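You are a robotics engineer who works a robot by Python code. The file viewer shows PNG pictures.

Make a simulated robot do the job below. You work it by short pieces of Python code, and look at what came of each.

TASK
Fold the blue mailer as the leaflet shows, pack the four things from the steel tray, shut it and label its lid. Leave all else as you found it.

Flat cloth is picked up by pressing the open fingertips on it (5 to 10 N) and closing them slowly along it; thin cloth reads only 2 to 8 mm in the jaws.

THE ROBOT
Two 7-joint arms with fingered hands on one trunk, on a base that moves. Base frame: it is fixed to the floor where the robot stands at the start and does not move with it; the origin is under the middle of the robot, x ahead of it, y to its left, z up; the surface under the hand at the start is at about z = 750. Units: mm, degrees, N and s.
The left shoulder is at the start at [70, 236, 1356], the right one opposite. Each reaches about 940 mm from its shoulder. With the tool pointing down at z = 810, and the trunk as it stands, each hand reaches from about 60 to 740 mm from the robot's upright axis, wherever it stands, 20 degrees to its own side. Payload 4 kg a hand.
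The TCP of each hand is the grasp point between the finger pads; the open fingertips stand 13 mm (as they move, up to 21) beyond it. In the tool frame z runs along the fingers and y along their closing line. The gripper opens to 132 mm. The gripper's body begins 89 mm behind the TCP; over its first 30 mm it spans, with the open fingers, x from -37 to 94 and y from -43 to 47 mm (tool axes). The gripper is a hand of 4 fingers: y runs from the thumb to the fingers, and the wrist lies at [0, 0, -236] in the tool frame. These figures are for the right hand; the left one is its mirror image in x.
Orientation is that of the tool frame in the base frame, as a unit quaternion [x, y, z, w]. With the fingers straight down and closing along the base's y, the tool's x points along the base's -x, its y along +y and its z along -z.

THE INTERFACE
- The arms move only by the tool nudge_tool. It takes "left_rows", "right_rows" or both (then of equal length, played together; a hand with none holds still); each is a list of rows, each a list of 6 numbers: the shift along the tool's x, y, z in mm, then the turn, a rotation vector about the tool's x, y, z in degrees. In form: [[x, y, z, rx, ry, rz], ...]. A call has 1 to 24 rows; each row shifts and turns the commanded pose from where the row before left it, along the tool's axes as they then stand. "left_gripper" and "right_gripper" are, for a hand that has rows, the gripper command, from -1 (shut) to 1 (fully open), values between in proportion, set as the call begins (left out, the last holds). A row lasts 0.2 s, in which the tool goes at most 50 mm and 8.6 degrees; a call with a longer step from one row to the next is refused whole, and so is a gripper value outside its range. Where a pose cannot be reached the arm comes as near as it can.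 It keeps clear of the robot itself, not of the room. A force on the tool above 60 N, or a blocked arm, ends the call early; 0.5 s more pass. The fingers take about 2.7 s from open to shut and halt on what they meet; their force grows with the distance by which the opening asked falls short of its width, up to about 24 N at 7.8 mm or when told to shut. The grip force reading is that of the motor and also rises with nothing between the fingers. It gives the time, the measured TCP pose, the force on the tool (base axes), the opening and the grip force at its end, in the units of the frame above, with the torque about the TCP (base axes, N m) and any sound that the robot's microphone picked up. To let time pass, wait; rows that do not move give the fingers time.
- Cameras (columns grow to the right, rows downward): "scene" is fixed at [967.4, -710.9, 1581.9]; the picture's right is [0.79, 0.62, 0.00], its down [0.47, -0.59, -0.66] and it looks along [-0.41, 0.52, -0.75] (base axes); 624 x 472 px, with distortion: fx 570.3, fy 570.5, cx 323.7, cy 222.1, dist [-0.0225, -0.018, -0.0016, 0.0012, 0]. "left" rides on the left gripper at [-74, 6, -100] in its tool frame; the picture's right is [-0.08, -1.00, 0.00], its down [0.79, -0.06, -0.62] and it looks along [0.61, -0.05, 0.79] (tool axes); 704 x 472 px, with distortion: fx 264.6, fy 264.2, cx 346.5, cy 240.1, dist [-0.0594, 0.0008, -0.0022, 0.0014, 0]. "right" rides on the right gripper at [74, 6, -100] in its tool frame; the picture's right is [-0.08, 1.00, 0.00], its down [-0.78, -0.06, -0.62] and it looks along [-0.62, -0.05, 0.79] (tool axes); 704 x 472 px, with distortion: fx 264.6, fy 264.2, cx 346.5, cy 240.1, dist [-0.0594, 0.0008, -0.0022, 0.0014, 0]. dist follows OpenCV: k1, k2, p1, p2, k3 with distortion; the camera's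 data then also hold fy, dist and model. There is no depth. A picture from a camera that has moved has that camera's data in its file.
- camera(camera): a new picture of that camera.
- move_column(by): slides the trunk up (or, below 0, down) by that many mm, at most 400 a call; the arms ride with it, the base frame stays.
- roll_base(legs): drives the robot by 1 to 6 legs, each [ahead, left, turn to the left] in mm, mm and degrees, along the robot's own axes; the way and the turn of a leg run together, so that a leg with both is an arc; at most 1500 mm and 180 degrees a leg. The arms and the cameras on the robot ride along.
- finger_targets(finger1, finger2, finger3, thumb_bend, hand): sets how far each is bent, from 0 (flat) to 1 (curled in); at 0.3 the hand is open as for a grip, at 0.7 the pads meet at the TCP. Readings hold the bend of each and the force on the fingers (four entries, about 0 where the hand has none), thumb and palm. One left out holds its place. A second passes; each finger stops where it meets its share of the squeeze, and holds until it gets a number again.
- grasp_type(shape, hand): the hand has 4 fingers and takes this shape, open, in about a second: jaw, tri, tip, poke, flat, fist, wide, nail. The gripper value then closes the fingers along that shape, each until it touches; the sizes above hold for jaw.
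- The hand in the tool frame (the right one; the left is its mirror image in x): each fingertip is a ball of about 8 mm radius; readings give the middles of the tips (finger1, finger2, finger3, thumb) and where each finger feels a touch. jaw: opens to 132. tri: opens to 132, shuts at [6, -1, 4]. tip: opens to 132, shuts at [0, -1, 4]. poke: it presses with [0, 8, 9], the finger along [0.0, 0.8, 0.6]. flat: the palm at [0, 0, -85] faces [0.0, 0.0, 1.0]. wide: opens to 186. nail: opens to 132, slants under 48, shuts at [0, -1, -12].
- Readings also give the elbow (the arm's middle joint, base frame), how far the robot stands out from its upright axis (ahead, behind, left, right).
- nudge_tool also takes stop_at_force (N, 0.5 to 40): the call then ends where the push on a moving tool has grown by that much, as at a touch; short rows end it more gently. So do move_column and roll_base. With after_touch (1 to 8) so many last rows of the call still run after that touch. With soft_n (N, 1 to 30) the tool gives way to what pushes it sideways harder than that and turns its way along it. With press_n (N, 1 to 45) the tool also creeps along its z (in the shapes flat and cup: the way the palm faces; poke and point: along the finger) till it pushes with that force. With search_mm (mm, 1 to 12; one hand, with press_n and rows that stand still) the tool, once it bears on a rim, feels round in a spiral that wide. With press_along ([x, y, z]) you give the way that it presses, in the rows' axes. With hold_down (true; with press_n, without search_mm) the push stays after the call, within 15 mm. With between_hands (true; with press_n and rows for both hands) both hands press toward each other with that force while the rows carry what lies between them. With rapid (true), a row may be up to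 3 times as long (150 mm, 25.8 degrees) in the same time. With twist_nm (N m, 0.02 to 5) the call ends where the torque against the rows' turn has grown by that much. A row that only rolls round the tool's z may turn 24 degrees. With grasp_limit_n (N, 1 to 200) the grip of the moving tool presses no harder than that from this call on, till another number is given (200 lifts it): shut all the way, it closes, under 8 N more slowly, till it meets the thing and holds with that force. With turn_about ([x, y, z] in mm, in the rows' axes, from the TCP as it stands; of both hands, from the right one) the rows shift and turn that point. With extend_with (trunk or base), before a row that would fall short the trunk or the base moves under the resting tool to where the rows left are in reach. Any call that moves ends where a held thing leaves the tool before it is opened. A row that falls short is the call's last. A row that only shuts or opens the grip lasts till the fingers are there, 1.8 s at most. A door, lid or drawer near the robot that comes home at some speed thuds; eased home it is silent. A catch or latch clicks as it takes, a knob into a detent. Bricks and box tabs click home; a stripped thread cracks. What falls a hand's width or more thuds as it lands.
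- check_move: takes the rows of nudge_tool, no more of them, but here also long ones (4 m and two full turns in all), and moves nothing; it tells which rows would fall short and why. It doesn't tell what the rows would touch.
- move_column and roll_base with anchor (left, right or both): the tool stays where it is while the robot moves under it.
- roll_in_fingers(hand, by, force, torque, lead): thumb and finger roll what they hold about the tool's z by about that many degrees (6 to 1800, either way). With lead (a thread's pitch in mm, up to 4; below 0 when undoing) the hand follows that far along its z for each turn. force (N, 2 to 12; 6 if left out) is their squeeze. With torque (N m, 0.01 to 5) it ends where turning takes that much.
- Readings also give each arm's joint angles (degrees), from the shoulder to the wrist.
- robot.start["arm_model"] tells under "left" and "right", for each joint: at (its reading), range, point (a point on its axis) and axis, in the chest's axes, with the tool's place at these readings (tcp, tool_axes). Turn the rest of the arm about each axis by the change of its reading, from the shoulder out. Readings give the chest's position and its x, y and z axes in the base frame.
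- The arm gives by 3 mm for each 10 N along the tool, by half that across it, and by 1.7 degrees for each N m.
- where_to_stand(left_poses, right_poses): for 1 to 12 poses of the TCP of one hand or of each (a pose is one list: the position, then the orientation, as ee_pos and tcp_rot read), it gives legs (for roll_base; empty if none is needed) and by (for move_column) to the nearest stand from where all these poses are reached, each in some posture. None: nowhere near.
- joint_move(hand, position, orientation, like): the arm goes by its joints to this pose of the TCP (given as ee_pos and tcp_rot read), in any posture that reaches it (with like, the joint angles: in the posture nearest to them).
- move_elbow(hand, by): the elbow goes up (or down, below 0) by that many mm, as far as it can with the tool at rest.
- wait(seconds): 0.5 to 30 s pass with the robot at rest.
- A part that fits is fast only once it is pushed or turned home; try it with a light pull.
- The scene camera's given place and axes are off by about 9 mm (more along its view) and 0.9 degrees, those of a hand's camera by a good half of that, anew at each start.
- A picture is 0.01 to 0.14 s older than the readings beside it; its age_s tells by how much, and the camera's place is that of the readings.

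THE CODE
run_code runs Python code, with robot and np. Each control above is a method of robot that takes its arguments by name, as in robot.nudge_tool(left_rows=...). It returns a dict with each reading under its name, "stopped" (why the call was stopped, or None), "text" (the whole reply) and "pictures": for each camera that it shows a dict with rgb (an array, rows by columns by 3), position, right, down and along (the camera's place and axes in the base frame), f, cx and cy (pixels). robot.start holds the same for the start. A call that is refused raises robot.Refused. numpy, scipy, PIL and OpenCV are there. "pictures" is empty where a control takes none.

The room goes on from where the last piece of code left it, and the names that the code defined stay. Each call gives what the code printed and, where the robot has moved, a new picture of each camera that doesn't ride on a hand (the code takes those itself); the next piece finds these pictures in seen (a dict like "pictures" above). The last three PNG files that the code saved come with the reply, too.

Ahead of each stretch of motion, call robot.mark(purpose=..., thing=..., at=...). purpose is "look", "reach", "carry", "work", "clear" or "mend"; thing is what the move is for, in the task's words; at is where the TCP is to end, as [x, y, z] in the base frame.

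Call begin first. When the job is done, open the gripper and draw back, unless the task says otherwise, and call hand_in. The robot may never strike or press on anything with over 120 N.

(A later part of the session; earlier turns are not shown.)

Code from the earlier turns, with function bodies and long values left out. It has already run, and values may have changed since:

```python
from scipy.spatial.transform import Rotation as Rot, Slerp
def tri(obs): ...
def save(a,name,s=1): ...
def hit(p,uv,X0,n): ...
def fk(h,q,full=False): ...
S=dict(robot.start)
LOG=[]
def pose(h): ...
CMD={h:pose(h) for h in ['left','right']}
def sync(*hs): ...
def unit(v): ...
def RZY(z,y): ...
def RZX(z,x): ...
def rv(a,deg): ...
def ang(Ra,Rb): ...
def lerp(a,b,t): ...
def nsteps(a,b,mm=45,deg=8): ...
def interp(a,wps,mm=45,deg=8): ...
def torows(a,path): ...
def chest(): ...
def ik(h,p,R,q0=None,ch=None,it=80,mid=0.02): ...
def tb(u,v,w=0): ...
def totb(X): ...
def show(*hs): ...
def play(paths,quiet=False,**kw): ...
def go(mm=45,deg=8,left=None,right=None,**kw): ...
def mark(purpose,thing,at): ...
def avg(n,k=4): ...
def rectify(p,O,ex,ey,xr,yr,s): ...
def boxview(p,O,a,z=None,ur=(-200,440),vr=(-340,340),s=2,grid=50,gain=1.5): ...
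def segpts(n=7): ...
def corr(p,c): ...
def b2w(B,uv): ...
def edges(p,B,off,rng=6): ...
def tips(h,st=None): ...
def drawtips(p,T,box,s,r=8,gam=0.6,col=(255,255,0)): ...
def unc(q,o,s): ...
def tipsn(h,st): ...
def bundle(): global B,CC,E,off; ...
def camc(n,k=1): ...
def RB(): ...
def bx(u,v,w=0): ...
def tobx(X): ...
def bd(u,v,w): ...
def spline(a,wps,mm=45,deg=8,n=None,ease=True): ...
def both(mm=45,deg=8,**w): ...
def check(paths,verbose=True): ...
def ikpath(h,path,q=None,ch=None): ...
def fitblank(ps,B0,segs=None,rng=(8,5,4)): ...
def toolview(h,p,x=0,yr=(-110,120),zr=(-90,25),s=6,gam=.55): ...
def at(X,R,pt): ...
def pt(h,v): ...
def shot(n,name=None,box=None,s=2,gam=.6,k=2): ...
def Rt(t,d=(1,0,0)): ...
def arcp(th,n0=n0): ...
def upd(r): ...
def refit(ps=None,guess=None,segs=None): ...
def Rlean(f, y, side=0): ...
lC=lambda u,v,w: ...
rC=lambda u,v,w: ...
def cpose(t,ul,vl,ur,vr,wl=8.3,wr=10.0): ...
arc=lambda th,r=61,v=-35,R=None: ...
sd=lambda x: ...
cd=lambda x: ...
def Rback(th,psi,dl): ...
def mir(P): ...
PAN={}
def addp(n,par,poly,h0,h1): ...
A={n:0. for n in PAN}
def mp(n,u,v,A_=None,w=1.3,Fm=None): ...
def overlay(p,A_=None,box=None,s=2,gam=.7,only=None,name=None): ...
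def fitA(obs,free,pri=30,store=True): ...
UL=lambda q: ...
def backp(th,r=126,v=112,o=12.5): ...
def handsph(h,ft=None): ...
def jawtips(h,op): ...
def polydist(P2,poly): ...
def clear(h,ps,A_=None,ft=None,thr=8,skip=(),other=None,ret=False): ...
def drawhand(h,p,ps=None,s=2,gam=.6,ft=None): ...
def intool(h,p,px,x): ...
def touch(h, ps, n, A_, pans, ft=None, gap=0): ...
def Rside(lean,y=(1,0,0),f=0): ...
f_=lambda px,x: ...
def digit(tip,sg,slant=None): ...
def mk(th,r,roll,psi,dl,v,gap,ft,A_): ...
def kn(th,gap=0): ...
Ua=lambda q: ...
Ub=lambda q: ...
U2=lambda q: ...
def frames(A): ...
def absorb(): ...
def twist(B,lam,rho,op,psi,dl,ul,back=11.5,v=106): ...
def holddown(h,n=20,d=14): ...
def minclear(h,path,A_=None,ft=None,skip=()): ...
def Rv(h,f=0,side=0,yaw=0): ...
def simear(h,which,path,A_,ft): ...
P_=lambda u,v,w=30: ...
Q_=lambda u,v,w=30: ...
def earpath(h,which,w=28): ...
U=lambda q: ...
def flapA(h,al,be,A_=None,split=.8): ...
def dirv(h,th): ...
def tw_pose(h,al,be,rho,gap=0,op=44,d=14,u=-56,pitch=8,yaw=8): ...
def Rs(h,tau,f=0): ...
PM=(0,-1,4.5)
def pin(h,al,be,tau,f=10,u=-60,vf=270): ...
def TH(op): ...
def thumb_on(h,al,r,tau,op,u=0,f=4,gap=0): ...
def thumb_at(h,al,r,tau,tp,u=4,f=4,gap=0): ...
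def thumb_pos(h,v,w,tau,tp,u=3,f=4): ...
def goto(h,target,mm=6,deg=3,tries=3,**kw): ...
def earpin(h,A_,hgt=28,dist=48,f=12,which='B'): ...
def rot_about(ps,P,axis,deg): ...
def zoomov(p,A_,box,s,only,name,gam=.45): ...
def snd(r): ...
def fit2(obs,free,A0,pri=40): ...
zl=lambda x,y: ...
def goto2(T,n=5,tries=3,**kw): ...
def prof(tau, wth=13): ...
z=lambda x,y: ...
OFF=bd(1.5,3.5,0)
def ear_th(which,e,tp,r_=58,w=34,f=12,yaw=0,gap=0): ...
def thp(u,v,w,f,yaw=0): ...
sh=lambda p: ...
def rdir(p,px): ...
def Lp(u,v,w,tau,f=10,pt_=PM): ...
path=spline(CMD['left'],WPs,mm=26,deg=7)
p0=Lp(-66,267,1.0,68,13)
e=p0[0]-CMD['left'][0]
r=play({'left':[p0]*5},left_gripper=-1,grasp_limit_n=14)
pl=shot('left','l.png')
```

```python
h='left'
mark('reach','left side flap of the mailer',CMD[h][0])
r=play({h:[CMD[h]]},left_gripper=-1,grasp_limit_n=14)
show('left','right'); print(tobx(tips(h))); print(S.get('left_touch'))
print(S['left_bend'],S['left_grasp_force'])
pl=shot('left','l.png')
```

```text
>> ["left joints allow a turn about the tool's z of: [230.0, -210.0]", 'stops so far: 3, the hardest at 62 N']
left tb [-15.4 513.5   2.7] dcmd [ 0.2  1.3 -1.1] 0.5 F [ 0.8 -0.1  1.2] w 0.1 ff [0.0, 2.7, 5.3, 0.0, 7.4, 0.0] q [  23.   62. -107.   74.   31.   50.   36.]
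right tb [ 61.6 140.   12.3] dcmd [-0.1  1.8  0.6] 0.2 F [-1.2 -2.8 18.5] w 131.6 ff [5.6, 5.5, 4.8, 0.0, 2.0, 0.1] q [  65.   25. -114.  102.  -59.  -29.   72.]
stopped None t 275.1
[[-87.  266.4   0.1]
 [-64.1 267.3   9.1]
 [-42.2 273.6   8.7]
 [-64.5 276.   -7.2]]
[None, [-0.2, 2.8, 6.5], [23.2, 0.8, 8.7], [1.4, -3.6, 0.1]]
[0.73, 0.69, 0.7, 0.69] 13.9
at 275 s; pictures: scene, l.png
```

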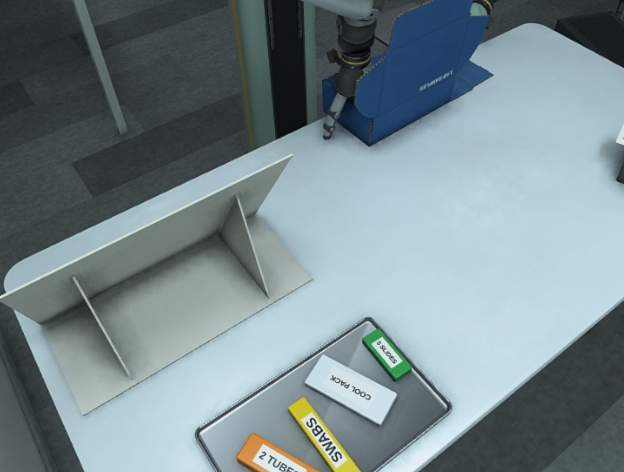

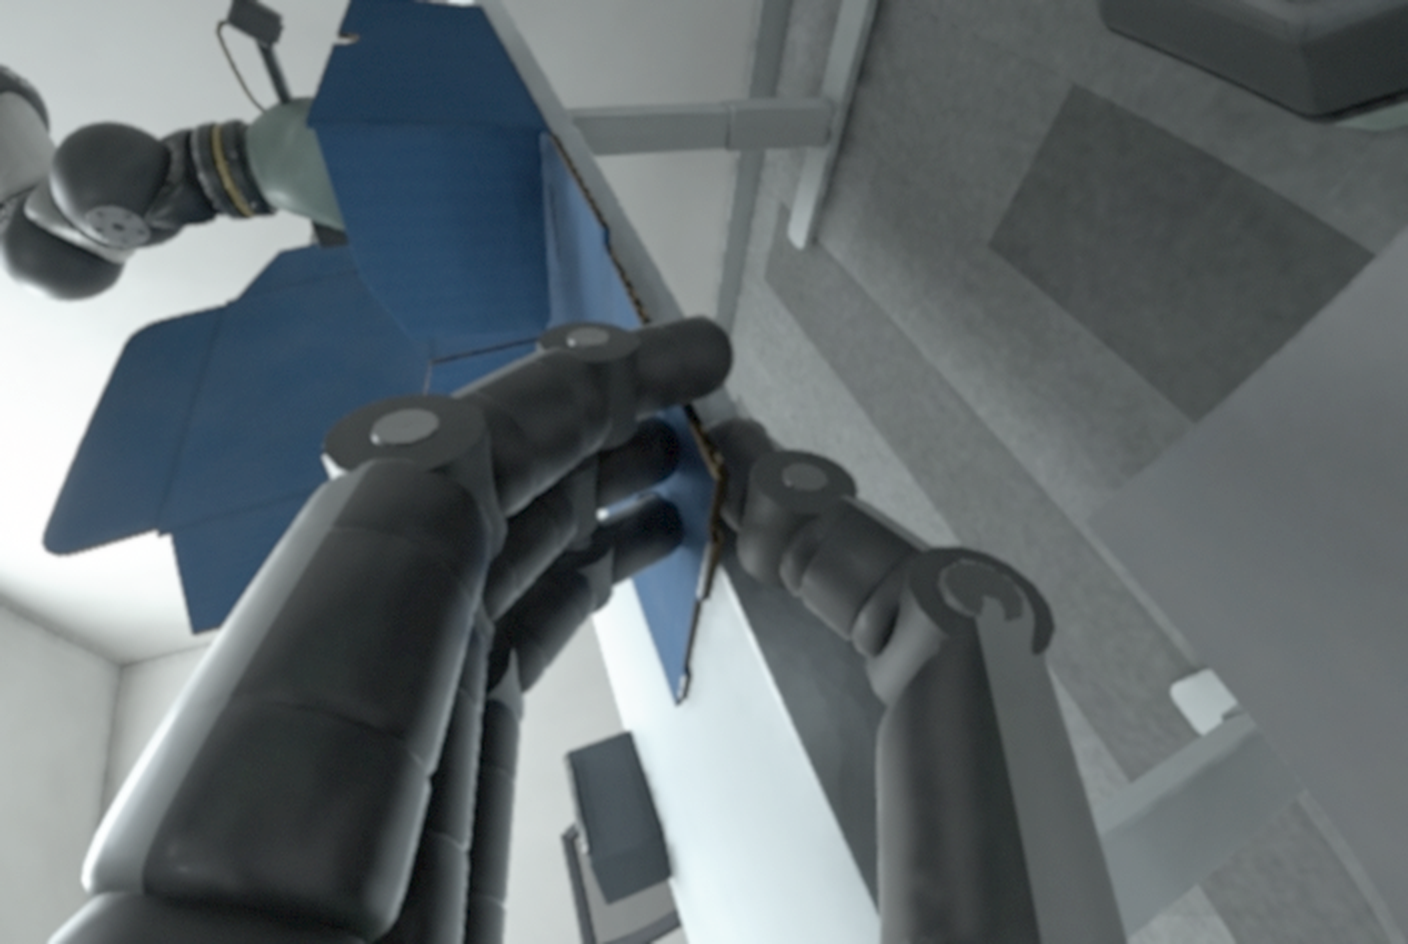

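```python
h='left'
print(tobx(pt(h,PM)), tobx(CMD[h][0]+CMD[h][1]@np.array(PM)))
def pinL(al,be,tau,f=13,u=-65.5,vf=268.5):
    ps_,A_=pin('left',al,be,tau,f,u,vf); return (ps_[0]+OFF,ps_[1]),A_
p0,_=pinL(0,0,68); print('start diff',RB().T@(p0[0]-CMD[h][0]),ang(p0[1],CMD[h][1]))
AB1=[(0,0,68),(6,11,52),(15,22,33),(28,32,12),(45,40,-2),(58,48,-8)]
AB2=[(52,62,-10),(36,80,-11),(14,104,-12)]
for ab in AB1+AB2:
    ps_,A_=pinL(*ab)
    print(ab,tobx(ps_[0]).round(0),clear(h,sh(ps_),A_,thr=12,other=('right',pose('right'))))
path=spline(CMD[h],[pinL(*ab)[0] for ab in AB1[1:]+AB2],mm=16,deg=6)
check({h:path})
# what the right hand felt on the same path
for i,l in enumerate(LOG[-80:]):
    if 'right_ee_pos' in l:
        print(len(LOG)-80+i,l['clock'],tobx(np.array(l['right_ee_pos'])).round(0),(RB().T@np.array(l['right_contact_force'])).round(1),l['right_grip_width'],l['right_finger forces'][:5],(l['stopped'] or '')[:30])
```

```text
[-64.2 271.8  -0.1] [-64.5 270.5   1. ]
start diff [0.5 1.5 0.3] 0.0
(0, 0, 68) [-65. 276.   4.] table:f3tip+3 iL:thtip-4
(6, 11, 52) [-65. 272.  31.] iL:thtip-4
(15, 22, 33) [-65. 259.  63.] iL:thtip-4
(28, 32, 12) [-65. 233.  96.] iL:thtip-4
(45, 40, -2) [-65. 192. 124.] iL:thtip-3
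(58, 48, -8) [-65. 156. 133.] iL:thtip-3
(52, 62, -10) [-65. 155. 126.] iL:thtip-3
(36, 80, -11) [-65. 169. 109.] iL:thtip-3
(14, 104, -12) [-65. 181.  81.] iL:thtip-3
20 rows: every row is in reach
left fingertips at the last pose, as now bent (base frame): [[349.0, 411.0, 821.0], [369.0, 396.0, 823.0], [391.0, 392.0, 829.0], [373.0, 413.0, 829.0]]
51 125.4 [  -9. -136.   16.] [-0.  -0.8 21.3] 131.4 [13.5, 0.0, 0.0, 0.0, 8.0] 
52 126.9 [  -9. -135.   16.] [ 1.6 -0.7 21.5] 131.5 [14.7, 0.0, 0.0, 0.0, 7.2] 
53 128.5 [  -9. -136.   16.] [ 1.3 -0.7 21.7] 131.5 [13.7, 0.0, 0.0, 0.1, 7.8] 
54 130.5 [  -9. -136.   16.] [ 1.7 -0.7 21.1] 131.4 [13.7, 0.0, 0.0, 0.0, 7.9] 
55 132.5 [  -9. -136.   16.] [ 1.5 -0.7 22. ] 131.5 [14.7, 0.1, 0.1, 0.0, 7.3] 
56 134.5 [  -9. -135.   16.] [ 1.5 -0.2 20.8] 131.5 [14.7, 0.0, 0.0, 0.0, 7.3] 
57 136.7 [  -9. -135.   16.] [ 1.  -1.  22.3] 131.5 [13.7, 0.0, 0.0, 0.0, 7.9] 
58 140.4 [  -9. -135.   14.] [ 1.  -1.9 22.1] 130.9 [15.3, 0.0, 0.0, 0.0, 7.4] 
59 143.9 [  -8. -135.   14.] [ 0.3 -0.6 22. ] 130.9 [14.6, 0.0, 0.1, 0.0, 7.5] 
60 145.7 [  -9. -135.   15.] [ 0.9 -1.8 21.2] 131.2 [14.6, 0.0, 0.0, 0.0, 7.3] 
61 149.7 [  -9. -135.   14.] [ 1.2 -0.9 22.5] 131.1 [15.4, 0.0, 0.0, 0.0, 7.3] 
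62 151.9 [  -8. -135.   14.] [ 1.6 -0.2 21.5] 131.1 [13.2, 0.1, 0.0, 0.0, 8.5] 
63 153.2 [  -9. -135.   15.] [ 0.8 -0.2 21.7] 131.2 [14.9, 0.1, 0.0, 0.0, 7.3] stopped in row 3 (left hand): 
64 154.3 [  -9. -135.   14.] [ 1.9  0.3 20.8] 130.9 [13.3, 0.1, 0.0, 0.0, 7.9] 
65 157.4 [-163. -246.   33.] [ 0.4 -0.1  0.1] 130.7 [0.1, 0.1, 0.0, 0.0, 0.0] 
66 161.1 [ -60. -154.   33.] [ 0.6 -0.9 -0.6] 130.8 [0.8, 0.0, 0.0, 0.0, 0.1] 
67 163.8 [ 116. -261.   33.] [-0.1  0.5  0. ] 130.6 [0.0, 0.0, 0.0, 0.0, 0.0] 
68 167.3 [  14. -155.   34.] [-0.1 -0.5  0.3] 130.6 [0.0, 0.0, 0.6, 0.1, 0.0] 
69 169.2 [ -17. -260.   41.] [-0.3 -0.3  0.2] 130.6 [0.0, 0.0, 0.0, 0.0, 0.0] 
70 172.2 [ -88. -266.    5.] [ 0.7 -0.4 -0.6] 42.1 [0.1, 0.0, 0.1, 0.0, 0.1] 
71 175.2 [ -90. -266.    3.] [-0.1  0.3  2.2] 0.7 [4.3, 3.2, 3.5, 0.0, 9.1] 
72 178.2 [ -82. -152.  136.] [-2.6 -0.5  4. ] 1.4 [2.2, 3.8, 4.8, 0.0, 12.1] 
73 179.7 [ -84. -180.   83.] [-2.  -1.3  2.7] 1.1 [1.4, 3.8, 5.7, 0.0, 12.1] 
74 181.9 [ -53. -193.  104.] [ 0.   0.4 -0.2] 89.3 [0.0, 0.0, 0.0, 0.0, 0.0] 
75 185.5 [ -20. -111.  122.] [ 0.6 -1.2 -1.3] 105.9 [0.0, 0.0, 0.0, 0.1, 2.0] 
76 187.8 [ -18. -104.   82.] [ 1.  -3.8 -0.4] 61.6 [6.5, 2.3, 4.2, 0.1, 12.2] 
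77 189.3 [ -17. -104.   83.] [ 0.1 -2.  -2. ] 96.5 [0.1, 0.0, 0.0, 0.0, 1.5] 
78 190.9 [ -17. -117.  108.] [ 0.6 -2.2 -0.4] 108.8 [0.0, 0.0, 0.0, 0.0, 2.3] 
79 192.2 [ -18. -116.  108.] [ 0.8 -2.2  1.6] 67.5 [0.6, 0.1, 0.0, 0.1, 1.2] 
80 192.7 [ -18. -116.  108.] [ 0.5 -1.6  1. ] 66.0 [0.9, 0.0, 0.1, 0.0, 1.2] 
81 194.1 [ -19. -106.  101.] [ 0.2 -0.7  1. ] 63.5 [1.2, 0.0, 0.0, 0.1, 0.2] stopped in row 5 (right hand):
82 196.3 [-14. -83.  94.] [-0.  -3.1 11.1] 61.3 [11.6, 0.0, 0.1, 0.1, 1.0] stopped in row 7 (right hand):
83 197.3 [-13. -82.  97.] [ 0.1 -1.3  3.2] 62.6 [3.1, 0.0, 0.0, 0.0, 0.5] stopped in row 2 (left hand): 
84 198.3 [-13. -82.  97.] [ 1.1 -1.   4.3] 62.4 [4.0, 0.0, 0.0, 0.0, 0.5] 
85 199.2 [-14. -86.  98.] [-1.2  0.1  3.2] 63.9 [2.6, 0.1, 0.0, 0.0, 0.1] stopped in row 3 (right hand):
86 200.9 [ -20. -109.   93.] [ 0.2 -0.6  1. ] 65.0 [1.4, 0.1, 0.1, 0.0, 0.4] 
87 202.1 [ -15. -106.   89.] [-0.3 -0.5  1.9] 66.1 [1.9, 0.0, 0.0, 0.0, 0.3] stopped in row 4 (right hand):
88 203.9 [ -17. -101.   74.] [0.2 1.8 5.8] 69.1 [4.2, 1.4, 0.3, 0.0, 0.0] stopped in row 5 (right hand):
89 205.0 [ -19. -106.   88.] [-0.5 -0.   1.9] 65.6 [2.5, 0.0, 0.0, 0.0, 0.0] stopped in row 3 (right hand):
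90 205.7 [ -18. -114.   92.] [-0.2 -0.5  1.2] 64.2 [0.8, 0.0, 0.0, 0.1, 0.0] 
91 207.6 [ -18. -112.   92.] [-0.2 -0.4  1.3] 63.9 [1.2, 0.0, 0.1, 0.0, 0.2] 
92 208.9 [ -18. -112.   92.] [-0.1  0.3  1.3] 64.2 [1.1, 0.0, 0.0, 0.1, 0.1] 
93 211.7 [ -18. -112.   92.] [-0.2 -0.7  1.6] 64.2 [1.2, 0.0, 0.0, 0.0, 0.1] 
94 213.2 [ -17. -112.   92.] [-0.2  0.1  0. ] 64.5 [1.0, 0.0, 0.0, 0.0, 0.0] 
95 214.5 [ -18. -112.   92.] [-0.8 -1.3  0.9] 64.4 [0.9, 0.0, 0.0, 0.0, 0.0] 
96 215.8 [ -18. -112.   92.] [ 0.3 -0.1  1.5] 64.4 [0.9, 0.0, 0.0, 0.0, 0.1] 
97 218.0 [-18. -96.  70.] [0.8 0.6 7.7] 68.3 [6.2, 1.0, 0.4, 0.0, 0.0] 
98 219.5 [-19. -99.  55.] [-0.3  1.   1.6] 65.6 [1.6, 0.5, 0.1, 0.0, 0.1] 
99 220.8 [-19. -98.  55.] [1.5 6.3 1.5] 46.9 [0.0, 2.9, 3.0, 0.1, 0.0] 
100 223.4 [-21. -88.  40.] [ 0.3  2.5 -0.3] 42.4 [0.8, 1.8, 0.3, 0.1, 1.2] 
101 224.5 [-21. -88.  40.] [2.1 3.9 0.4] 35.7 [3.2, 1.5, 0.8, 0.0, 1.5] 
102 225.1 [-21. -88.  40.] [0.9 3.4 0.9] 35.7 [3.2, 1.6, 0.7, 0.0, 1.5] 
103 227.0 [ -20. -102.   42.] [2.4 8.4 0. ] 21.8 [6.8, 7.7, 9.5, 0.0, 15.9] 
104 228.7 [-19. -98.  36.] [ 0.7 -0.4  3.6] 23.2 [4.7, 6.5, 8.5, 0.0, 19.1] stopped in row 6 (right hand):
105 230.3 [ -20. -101.   41.] [-0.2  0.5 -0.1] 21.1 [4.5, 5.7, 7.5, 0.0, 18.7] 
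106 231.6 [ -20. -101.   41.] [-0.2 -1.   0.9] 47.6 [0.4, 0.0, 0.3, 0.0, 1.3] 
107 232.7 [ -19. -100.   40.] [-0.3  0.4  0. ] 46.5 [0.0, 0.4, 0.3, 0.0, 0.1] stopped in row 3 (right hand):
108 233.7 [-19. -99.  42.] [1.2 4.  0.3] 28.2 [3.5, 0.0, 3.8, 0.0, 4.1] 
109 234.5 [-18. -99.  42.] [1.4 3.6 0.4] 28.1 [3.8, 0.1, 3.9, 0.0, 4.3] 
110 235.7 [ -14. -108.   37.] [-0.2  5.2  3.5] 36.0 [3.2, 0.0, 2.3, 0.0, 0.0] 
111 236.8 [ -12. -110.   23.] [0.7 3.5 4.3] 29.4 [2.7, 0.0, 3.1, 0.0, 1.6] 
112 239.8 [  -7. -111.   20.] [-0.4 -0.3 -0.2] 12.4 [4.7, 5.4, 5.4, 0.1, 16.6] 
113 241.4 [  -9. -110.   16.] [-2.2 -1.4 12.5] 10.2 [7.5, 6.0, 8.5, 0.0, 22.5] 
114 243.3 [ -11. -114.   32.] [-0.9 -0.2 -3.8] 10.9 [8.0, 8.7, 9.9, 0.0, 27.7] 
115 244.9 [ -12. -114.   23.] [-3.  -2.9 12.3] 11.0 [8.8, 8.3, 10.2, 0.0, 27.4] 
116 246.3 [ -11. -114.   20.] [-5.6 -2.3 26.4] 12.9 [11.2, 14.4, 12.0, 0.1, 34.4] 
117 247.7 [ -11. -114.   19.] [-7.8 -4.2 40.3] 14.4 [14.3, 17.9, 14.4, 0.0, 41.5] 
118 249.1 [ -11. -114.   18.] [-7.2 -3.4 49. ] 15.9 [16.9, 20.9, 17.1, 0.0, 49.1] 
119 250.4 [ -10. -115.   17.] [-6.3 -4.8 33.9] 14.4 [10.9, 12.2, 11.4, 0.1, 32.0] 
120 251.1 [ -10. -114.   19.] [-0.2 -0.8  3.7] 13.3 [7.9, 8.9, 8.0, 0.1, 24.3] 
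121 256.2 [  -5. -108.   41.] [0.1 0.1 0.9] 130.3 [0.0, 0.0, 0.0, 0.0, 0.0] stopped in row 1 (right hand):
122 257.9 [   0. -103.   21.] [0.1 0.  0.7] 132.3 [0.0, 0.0, 0.1, 0.0, 0.0] 
123 259.8 [   0. -102.   12.] [-0.  -4.9 19.2] 131.2 [9.0, 3.8, 4.1, 0.1, 2.4] 
124 262.2 [   0. -102.   12.] [-1.3 -2.5 19.5] 131.6 [5.5, 7.0, 4.0, 0.0, 3.2] 
125 264.3 [   0. -102.   12.] [-0.7 -3.5 20.3] 131.3 [6.6, 6.7, 4.0, 0.0, 2.5] 
126 267.9 [   1. -102.   12.] [-0.5 -2.  19.7] 131.0 [8.6, 5.7, 2.9, 0.0, 2.6] 
127 271.5 [   0. -100.   12.] [ 0.  -3.3 21.7] 132.2 [5.6, 8.6, 3.9, 0.0, 4.3] 
128 272.6 [   0. -100.   12.] [-0.  -3.2 21. ] 131.2 [2.3, 9.3, 6.2, 0.1, 3.5] 
129 274.3 [   0. -100.   12.] [-0.6 -2.7 22.4] 131.9 [7.0, 6.4, 4.2, 0.0, 4.4] 
130 275.1 [   0. -100.   12.] [-1.3 -2.8 18.5] 131.6 [5.6, 5.5, 4.8, 0.0, 2.0]
at 275 s; pictures: scene
```

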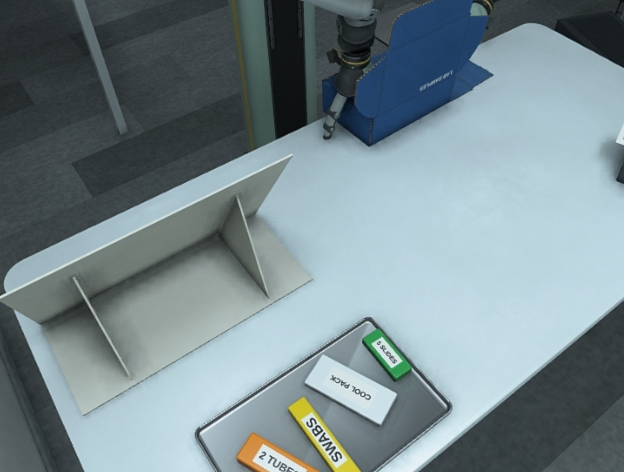

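```python
mark('work','left side wall and inner wall of the mailer',path[-1][0])
r=play({h:path}); snd(r)
show('left','right'); print(tobx(tips(h)))
A=flapA('left',14,104,split=.5)
pl=camc('left',2); overlay(pl,A,name='l.png',only=['oL','sL','iL','eFL','eBL','F','B']); ps=shot('scene','s.png',box=(280,0,560,200),s=4)
```

```text
>> ["left joints allow a turn about the tool's z of: [290.0, -50.0]", 'stops so far: 3, the hardest at 62 N']
[]
left tb [-11.8 415.9  78.1] dcmd [ 0.4 -2.8 -3. ] 0.3 F [1.5 0.8 2.2] w 0.1 ff [0.1, 3.3, 7.2, 0.0, 12.7, 0.0] q [  80.   10. -138.  127.  -73.  -43.  122.]
right tb [ 61.8 139.9  12.4] dcmd [0.2 1.8 0.7] 0.2 F [-2.   0.1 19.5] w 131.9 ff [6.6, 5.3, 3.8, 0.1, 3.6, 0.0] q [  65.   25. -114.  102.  -59.  -29.   72.]
stopped None t 279.6
[[-87.1 183.8  71.7]
 [-62.6 171.8  71.9]
 [-41.4 170.5  75.7]
 [-64.3 186.4  78.3]]
at 280 s; pictures: scene, l.png, s.png
```

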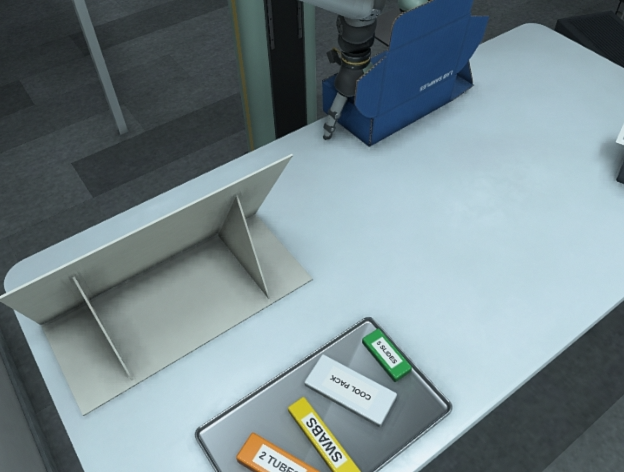

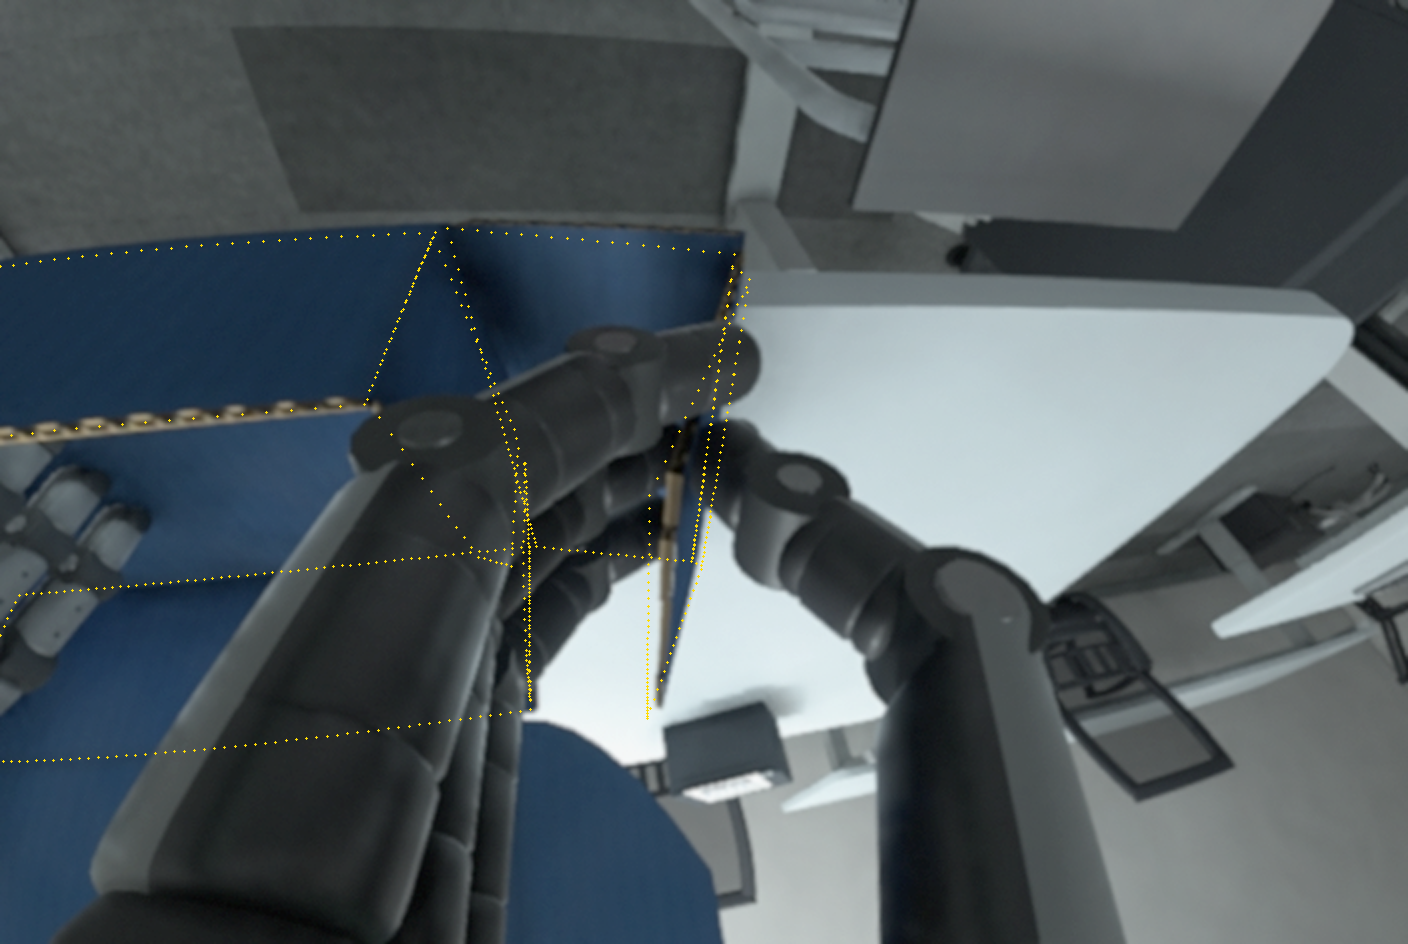

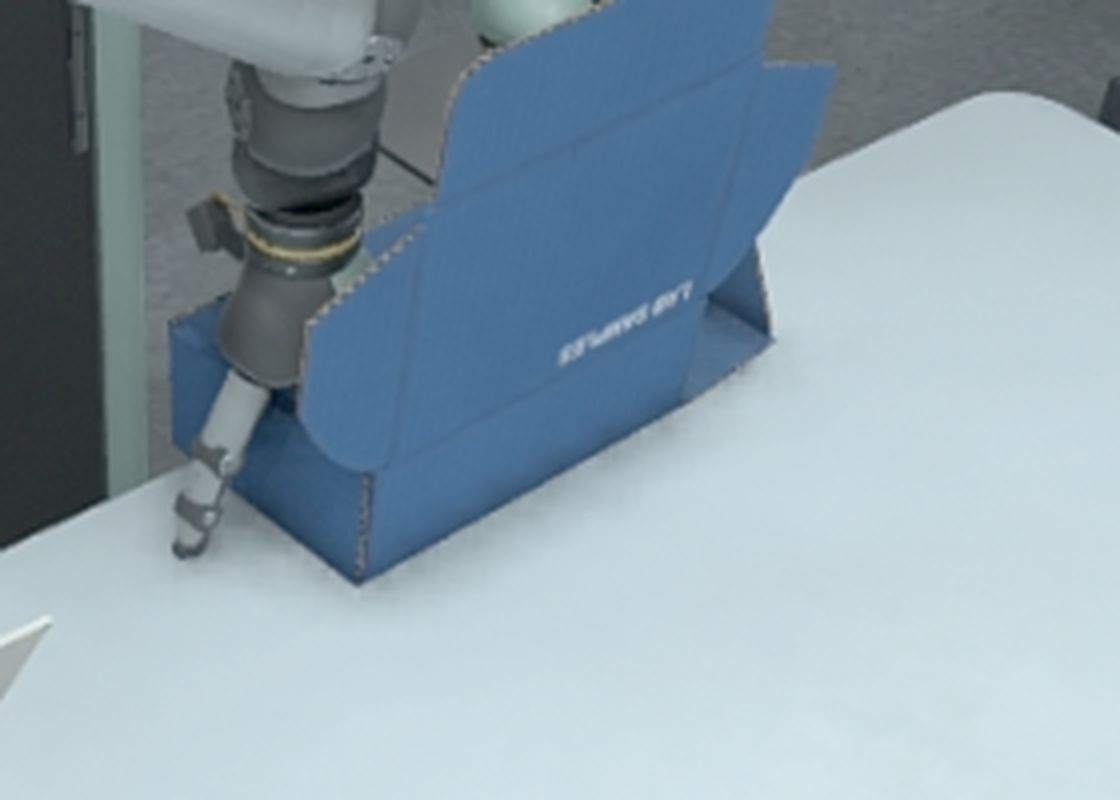

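```python
h='left'
def tcpL(u,v,w,tau,f): return (bx(u,v,w)+OFF,Rs('left',tau,f))
print(tobx(CMD[h][0]-OFF))
rel=spline(CMD[h],[tcpL(-65,188,89,-8,12),tcpL(-62,196,96,-2,10),tcpL(-25,196,100,28,5)],mm=7,deg=5)
print(len(rel))
for i,p_ in enumerate(rel): print(i,tobx(p_[0]-OFF).round(0))
Ar=flapA('left',27,42,split=.5)
print(clear(h,sh(rel[-1]),Ar,ft=jawtips(h,132),thr=15,other=('right',pose('right'))))
print(clear(h,sh(rel[-1]),Ar,ft=jawtips(h,90),thr=15,other=('right',pose('right'))))
# fingertip vs bend table
T=[];Tt=[]
for l in LOG:
    for hh in ('left','right'):
        if hh+'_bend' in l and l.get(hh+'_shape')=='jaw':
            b=l[hh+'_bend']; ft=l[hh+'_fingertips']; ff=l[hh+'_finger forces']
            if ff[1]<.5: T.append((b[1],ft[1][1],ft[1][2]))
            if ff[4]<.5: Tt.append((b[3],ft[3][1],ft[3][2]))
T=np.array(T);Tt=np.array(Tt)
for M in (T,Tt):
    print([(b,M[abs(M[:,0]-b)<.004,1:].mean(0).round(0).tolist()) for b in np.unique(M[:,0].round(2))])
for i in list(range(73,77))+list(range(95,122)):
    l=LOG[i]; R_=Rot.from_quat(l['right_tcp_rot']).as_matrix(); y=RB().T@R_[:,1]; tp=tobx(tips('right',l))
    print(i,'tau',round(np.degrees(np.arctan2(y[2],y[1]))),'th',tp[3].round(0),'f2',tp[1].round(0),l['right_bend'],l['right_finger forces'][:5],l.get('right_touch'))
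```

```text
[-66.5 177.2  80.9]
11
0 [-66. 182.  84.]
1 [-65. 187.  88.]
2 [-64. 192.  92.]
3 [-62. 196.  96.]
4 [-59. 197.  97.]
5 [-55. 197.  98.]
6 [-50. 198.  99.]
7 [-45. 198.  99.]
8 [-39. 198. 100.]
9 [-32. 197. 100.]
10 [-25. 196. 100.]


[(np.float64(0.3), [74.0, 5.0]), (np.float64(0.32), [71.0, 6.0]), (np.float64(0.38), [60.0, 5.0]), (np.float64(0.39), [60.0, 6.0]), (np.float64(0.41), [56.0, 5.0]), (np.float64(0.43), [53.0, 4.0]), (np.float64(0.5), [41.0, 5.0]), (np.float64(0.52), [37.0, 5.0]), (np.float64(0.57), [29.0, 5.0]), (np.float64(0.58), [28.0, 5.0]), (np.float64(0.59), [26.0, 6.0]), (np.float64(0.62), [20.0, 6.0]), (np.float64(0.69), [10.0, 4.0])]
[(np.float64(0.04), [-97.0, -10.0]), (np.float64(0.27), [-76.0, 4.0]), (np.float64(0.28), [-76.0, 5.0]), (np.float64(0.29), [-76.0, 4.0]), (np.float64(0.3), [-76.0, 4.0]), (np.float64(0.31), [-72.0, 4.0]), (np.float64(0.36), [-64.0, 4.0]), (np.float64(0.43), [-55.0, 4.0]), (np.float64(0.44), [-57.0, 3.0]), (np.float64(0.5), [-43.0, 3.0]), (np.float64(0.51), [-41.0, 3.0]), (np.float64(0.52), [-39.0, 3.0]), (np.float64(0.57), [-30.0, 4.0]), (np.float64(0.58), [-29.0, 4.0]), (np.float64(0.66), [-16.0, 4.0])]
73 tau -12 th [ -84. -188.   82.] f2 [ -84. -172.   77.] [0.72, 0.7, 0.7, 0.71] [1.4, 3.8, 5.7, 0.0, 12.1] [[17.0, 1.7, 5.7], [0.0, 1.8, 3.2], [-23.0, 3.1, 3.5], [-0.8, -1.0, 2.5]]
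74 tau 28 th [ -56. -242.   75.] f2 [ -49. -141.  126.] [0.41, 0.41, 0.41, 0.44] [0.0, 0.0, 0.0, 0.0, 0.0] None
75 tau 60 th [ -21. -139.   66.] f2 [-17. -76. 172.] [0.38, 0.38, 0.38, 0.38] [0.0, 0.0, 0.0, 0.1, 2.0] [None, None, None, [-0.3, -59.1, 9.3]]
76 tau 27 th [ -20. -143.   57.] f2 [-16. -75.  93.] [0.56, 0.56, 0.56, 0.48] [6.5, 2.3, 4.2, 0.1, 12.2] [[27.8, 46.7, -47.8], [0.3, 44.5, -41.6], [-27.4, 46.9, -40.5], [-0.5, -38.8, 5.9]]
95 tau 37 th [ -20. -146.   60.] f2 [-16. -85. 104.] [0.56, 0.57, 0.57, 0.48] [0.9, 0.0, 0.0, 0.0, 0.0] [[27.9, 31.3, 18.4], None, None, None]
96 tau 37 th [ -20. -146.   60.] f2 [-16. -85. 104.] [0.56, 0.57, 0.57, 0.48] [0.9, 0.0, 0.0, 0.0, 0.1] [[28.5, 30.6, 18.0], None, None, None]
97 tau 33 th [ -21. -132.   41.] f2 [-15. -68.  82.] [0.54, 0.57, 0.57, 0.48] [6.2, 1.0, 0.4, 0.0, 0.0] [[24.7, 30.0, 13.0], [1.9, 25.6, 10.8], [-22.9, 24.5, 9.7], None]
98 tau 33 th [ -21. -136.   26.] f2 [-17. -72.  66.] [0.55, 0.57, 0.57, 0.48] [1.6, 0.5, 0.1, 0.0, 0.1] [[23.0, 25.1, 11.0], [0.1, 23.2, 7.6], None, None]
99 tau 33 th [ -21. -134.   27.] f2 [-18. -89.  56.] [0.69, 0.7, 0.7, 0.48] [0.0, 2.9, 3.0, 0.1, 0.0] [None, [-0.2, 2.0, 4.6], [-22.6, 2.4, 5.3], None]
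100 tau 4 th [ -24. -134.   33.] f2 [-20. -83.  38.] [0.72, 0.72, 0.71, 0.48] [0.8, 1.8, 0.3, 0.1, 1.2] [[23.1, -0.9, 5.4], [0.4, -1.1, 5.7], [-22.8, -1.2, 7.1], [0.0, -37.6, 4.3]]
101 tau 4 th [ -24. -134.   33.] f2 [-21. -90.  40.] [0.76, 0.75, 0.75, 0.48] [3.2, 1.5, 0.8, 0.0, 1.5] [[25.8, -7.2, 3.5], [-0.7, -8.1, 1.5], [-22.8, -8.5, 2.5], [0.7, -39.1, 4.2]]
102 tau 4 th [ -24. -134.   33.] f2 [-21. -90.  40.] [0.76, 0.75, 0.75, 0.48] [3.2, 1.6, 0.7, 0.0, 1.5] [[25.9, -7.2, 3.8], [0.2, -8.1, 1.9], [-23.2, -8.0, 3.1], [-0.5, -38.4, 4.5]]
103 tau 2 th [ -23. -138.   38.] f2 [ -20. -101.   39.] [0.74, 0.73, 0.73, 0.54] [6.8, 7.7, 9.5, 0.0, 15.9] [[23.0, -6.0, 4.9], [-0.2, -5.1, 5.0], [-23.3, -4.6, 4.6], [0.0, -29.1, 4.5]]
104 tau 2 th [ -22. -136.   31.] f2 [ -18. -100.   32.] [0.74, 0.74, 0.74, 0.53] [4.7, 6.5, 8.5, 0.0, 19.1] [[23.0, -6.9, 2.8], [-0.4, -6.8, 3.8], [-23.2, -6.3, 4.3], [0.6, -30.9, 3.3]]
105 tau 10 th [ -21. -136.   32.] f2 [ -19. -101.   38.] [0.74, 0.73, 0.73, 0.53] [4.5, 5.7, 7.5, 0.0, 18.7] [[23.0, -6.0, 4.6], [0.3, -6.9, 4.3], [-22.9, -6.2, 5.6], [0.6, -29.4, 3.9]]
106 tau 11 th [ -22. -137.   31.] f2 [-18. -73.  38.] [0.61, 0.57, 0.61, 0.53] [0.4, 0.0, 0.3, 0.0, 1.3] [[22.8, 14.8, 10.4], None, None, [0.3, -28.2, 5.2]]
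107 tau 11 th [ -22. -134.   31.] f2 [-17. -77.  37.] [0.61, 0.61, 0.61, 0.54] [0.0, 0.4, 0.3, 0.0, 0.1] [None, [0.9, 14.9, 10.8], [-23.4, 14.8, 11.2], None]
108 tau 11 th [ -21. -136.   32.] f2 [-18. -92.  39.] [0.74, 0.71, 0.74, 0.52] [3.5, 0.0, 3.8, 0.0, 4.1] [[22.2, -6.4, 0.5], None, [-22.8, -4.8, 3.2], [0.5, -30.1, 4.3]]
109 tau 10 th [ -20. -136.   32.] f2 [-18. -91.  39.] [0.75, 0.71, 0.74, 0.52] [3.8, 0.1, 3.9, 0.0, 4.3] [[22.7, -8.3, 0.8], None, [-22.3, -5.9, 1.9], [0.9, -31.0, 3.6]]
110 tau 4 th [ -16. -149.   31.] f2 [-13. -98.  34.] [0.72, 0.69, 0.72, 0.51] [3.2, 0.0, 2.3, 0.0, 0.0] [[22.2, -2.4, 2.7], None, [-22.9, -0.1, 4.4], None]
111 tau -1 th [ -13. -144.   20.] f2 [-11. -99.  19.] [0.74, 0.69, 0.73, 0.55] [2.7, 0.0, 3.1, 0.0, 1.6] [[23.2, -5.3, 0.7], None, [-23.3, -2.0, 2.5], [1.0, -26.0, 2.7]]
112 tau -1 th [  -7. -131.   20.] f2 [  -7. -110.   16.] [0.73, 0.73, 0.72, 0.61] [4.7, 5.4, 5.4, 0.1, 16.6] [[23.5, -4.2, 3.9], [0.3, -3.9, 3.9], [-22.3, -2.6, 3.9], [0.6, -12.9, 0.6]]
113 tau -4 th [  -9. -131.   16.] f2 [  -9. -110.   12.] [0.73, 0.73, 0.73, 0.62] [7.5, 6.0, 8.5, 0.0, 22.5] [[22.7, -7.0, 5.9], [-0.4, -4.9, 3.8], [-23.3, -3.7, 4.3], [-0.5, -14.3, 1.8]]
114 tau 27 th [ -12. -132.   21.] f2 [ -11. -110.   29.] [0.73, 0.72, 0.72, 0.61] [8.0, 8.7, 9.9, 0.0, 27.7] [[22.4, -5.1, 0.5], [0.0, -3.6, 2.0], [-23.1, -1.3, 2.0], [-0.3, -14.4, 4.4]]
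115 tau 27 th [ -13. -131.   13.] f2 [ -12. -111.   20.] [0.73, 0.72, 0.72, 0.61] [8.8, 8.3, 10.2, 0.0, 27.4] [[23.6, -4.3, 2.7], [0.4, -2.9, 2.4], [-22.6, -1.2, 1.6], [0.2, -14.8, 3.9]]
116 tau 29 th [ -11. -131.   12.] f2 [ -11. -110.   18.] [0.73, 0.72, 0.72, 0.61] [11.2, 14.4, 12.0, 0.1, 34.4] [[22.8, 26.4, -56.0], [0.4, 27.6, -54.5], [-23.2, 27.2, -53.1], [0.9, -13.9, 3.2]]
117 tau 29 th [ -11. -131.   10.] f2 [ -10. -109.   17.] [0.73, 0.72, 0.72, 0.6] [14.3, 17.9, 14.4, 0.0, 41.5] [[22.4, 26.2, -55.5], [-0.2, 27.0, -54.8], [-23.2, 28.5, -54.0], [-0.1, -14.5, 2.5]]
118 tau 30 th [ -12. -130.   10.] f2 [ -10. -109.   17.] [0.73, 0.72, 0.72, 0.6] [16.9, 20.9, 17.1, 0.0, 49.1] [[23.3, 26.8, -56.0], [0.1, 28.4, -55.8], [-23.1, 28.5, -54.2], [1.2, -15.2, 3.4]]
119 tau 27 th [ -10. -132.   10.] f2 [ -10. -110.   15.] [0.73, 0.72, 0.72, 0.61] [10.9, 12.2, 11.4, 0.1, 32.0] [[22.7, -3.3, 0.9], [0.1, 27.1, -56.6], [-23.3, 0.0, 1.7], [0.0, -12.7, 1.9]]
120 tau 27 th [ -11. -130.   12.] f2 [ -10. -110.   16.] [0.72, 0.72, 0.71, 0.61] [7.9, 8.9, 8.0, 0.1, 24.3] [[23.3, -3.1, 2.1], [-0.5, -2.7, 1.7], [-23.5, 0.2, 1.2], [-0.1, -13.0, 3.8]]
121 tau 24 th [  -8. -201.   12.] f2 [ -2. -41.  64.] [0.31, 0.32, 0.32, 0.04] [0.0, 0.0, 0.0, 0.0, 0.0] None
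at 280 s; pictures: none, as the robot has not moved
```

```python
mark('clear','left side flap of the mailer',rel[-1][0])
r=play({h:rel},left_gripper=106/66-1,grasp_limit_n=200)
if r['stopped'] and 'left the tool' in r['stopped']:
    r=play({h:spline(CMD[h],[tcpL(-25,196,100,28,5)],mm=7,deg=5)},left_gripper=106/66-1)
show('left','right'); print(tobx(tips(h)),S['left_bend'])
A=flapA('left',27,42,split=.5)
pl=camc('left',2); overlay(pl,A,name='l.png',only=['oL','sL','iL','eFL','eBL','F','B']); ps=camc('scene',2); overlay(ps,A,box=(400,20,520,120),s=9,name='s.png',only=['oL','sL','iL','B'])
```

```text
>> ["left joints allow a turn about the tool's z of: [210.0, -130.0]", 'stops so far: 3, the hardest at 62 N']
left tb [ 30.9 436.   98.1] dcmd [ 2.3 -2.8 -2.1] 0.3 F [0.  0.3 0.2] w 105.7 ff [0.0, 0.1, 0.0, 0.0, 0.0, 0.0] q [  71.   71. -122.  124.  -25.  -13.   37.]
right tb [ 61.8 140.3  12.2] dcmd [0.2 2.2 0.5] 0.2 F [ 0.5 -1.6 19.8] w 131.7 ff [5.9, 6.5, 4.4, 0.1, 3.4, 0.0] q [  65.   25. -114.  102.  -58.  -29.   72.]
stopped None t 283.0
[[-42.7 139.9 119.3]
 [-20.6 140.3 121.7]
 [  2.7 140.9 122.4]
 [-20.8 250.5  64.4]] [0.38, 0.38, 0.38, 0.38]
at 283 s; pictures: scene, l.png, s.png
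```

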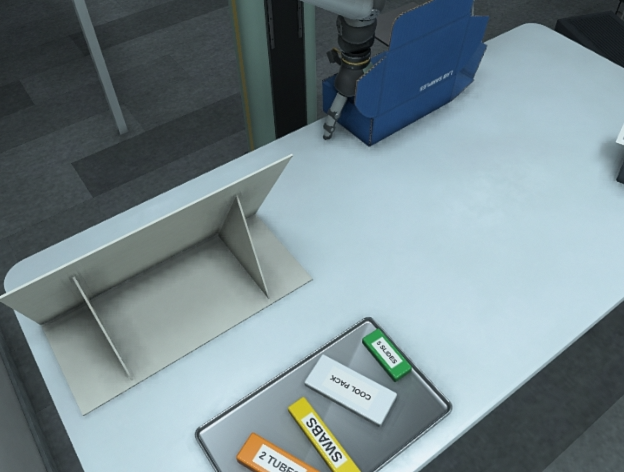

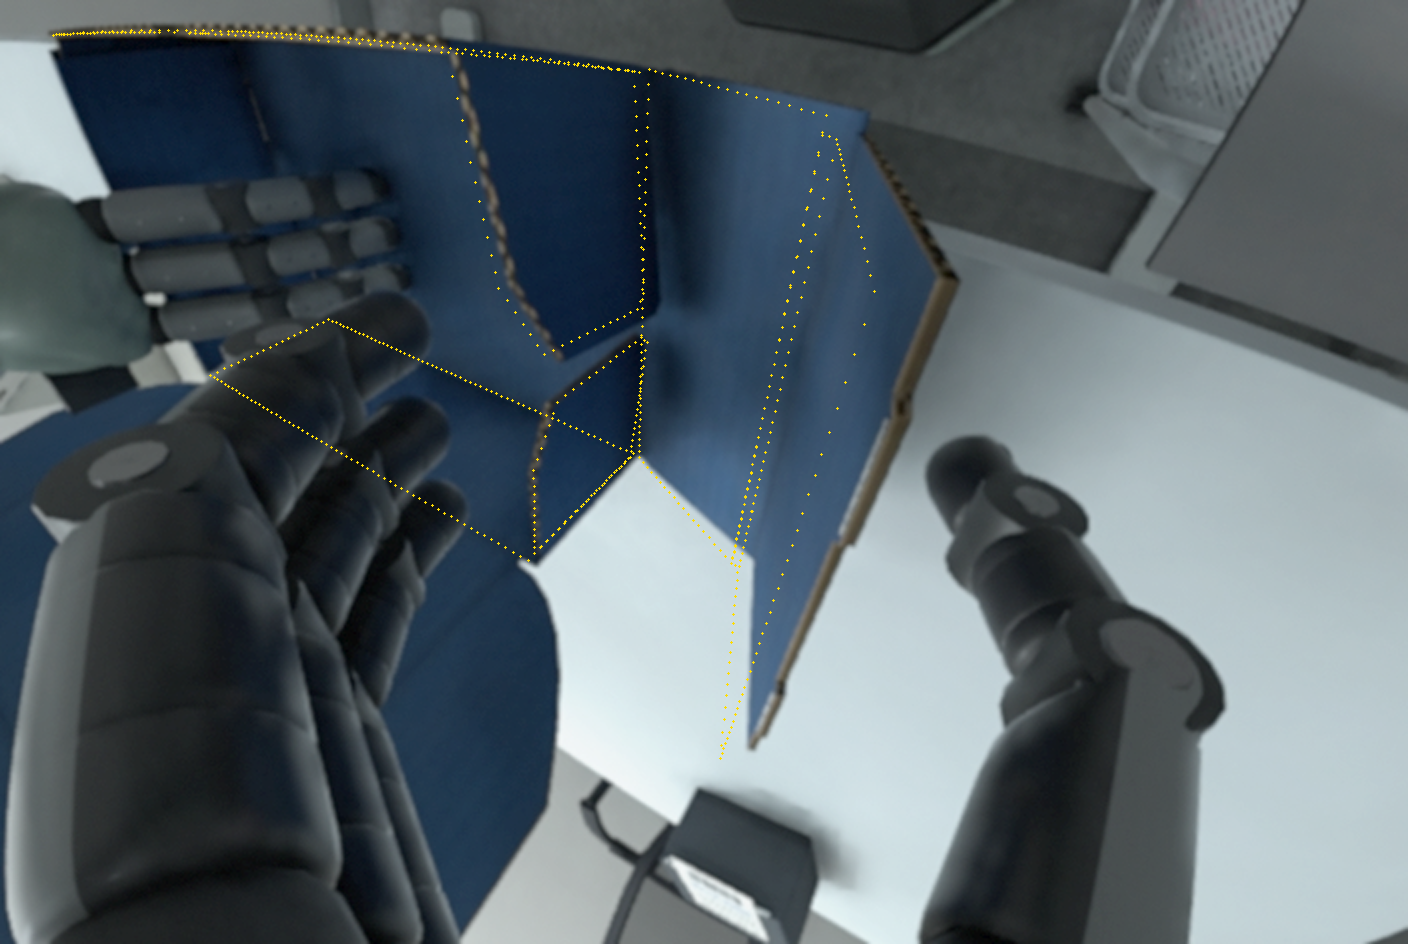

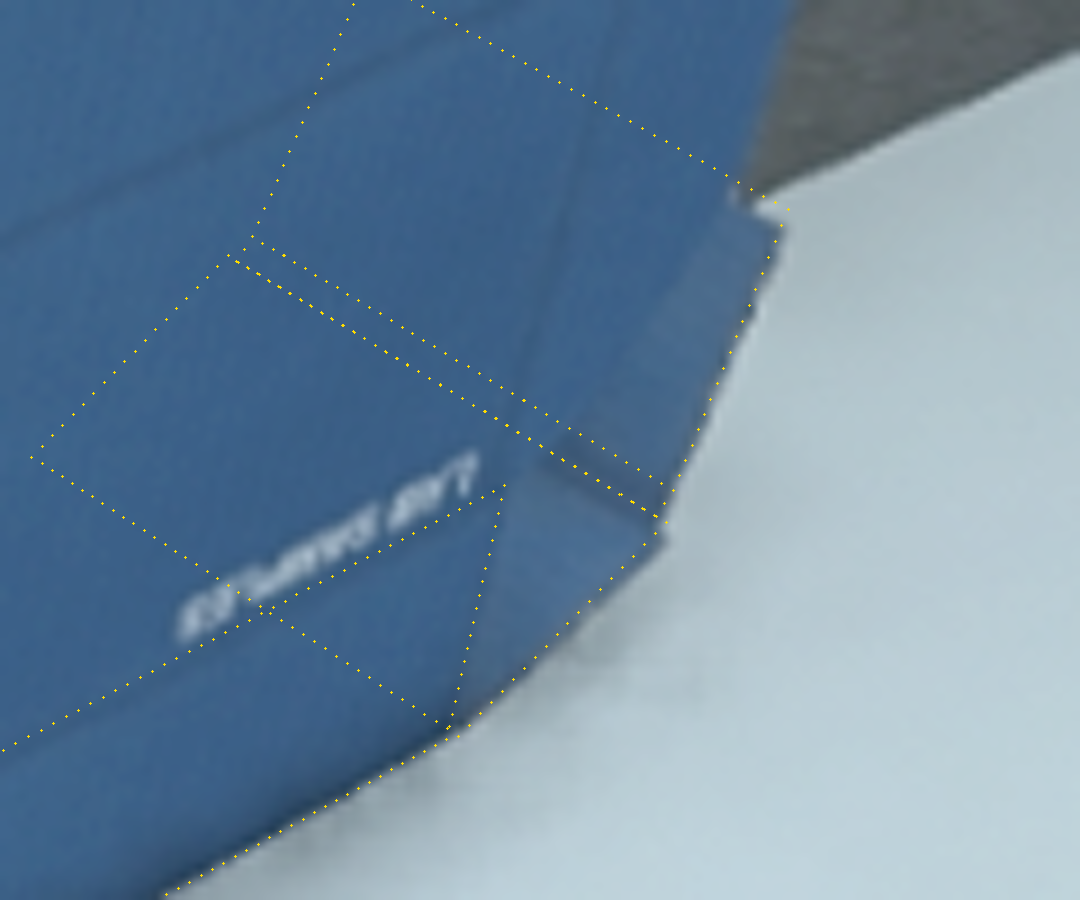

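```python
q=lambda x,y:((x+.5)/2-.5,(y+.5)/2-.5)
obs=[(pl,'oL',-80,204.7,2.7,q(866,113)),(pl,'iL',-73.2,287.2,1.3,q(950,275)),(pl,'iL',73.2,287.2,1.3,q(752,746)),(pl,'oL',80,204.7,2.7,q(754,558)),
(pl,'oL',80,126.7,2.7,q(640,458)),(pl,'eBL',154,123.2,1.3,q(537,562)),(pl,'eFL',-154,123.2,1.3,q(447,42)),(pl,'eFL',-138.5,197,1.3,q(563,358))]
A1=fit2(obs,['oL','sL','iL','du','dv','eFL'],dict(A,du=1.5,dv=3.5),pri=30)
zoomov(pl,A1,(200,0,520,400),3,['oL','iL','eFL','eBL','F','B'],'l.png')
print(tobx(mp('oL',0,204.7,A1)),tobx(mp('iL',0,287.2,A1)))
```

```text
{'oL': np.float64(19.7), 'sL': np.float64(41.5), 'iL': np.float64(6.4), 'du': np.float64(-1.2), 'dv': np.float64(2.7), 'eFL': np.float64(78.2)}
[[-1.7, -0.7], [0.0, -0.3], [0.3, -1.4], [-0.9, -1.4], [0.6, 0.3], [0.8, -3.9], [4.3, 2.2], [0.2, -1.0]]
[ -1.2 202.8  27.6] [ -1.2 235.  103.6]
at 283 s; pictures: l.png
```

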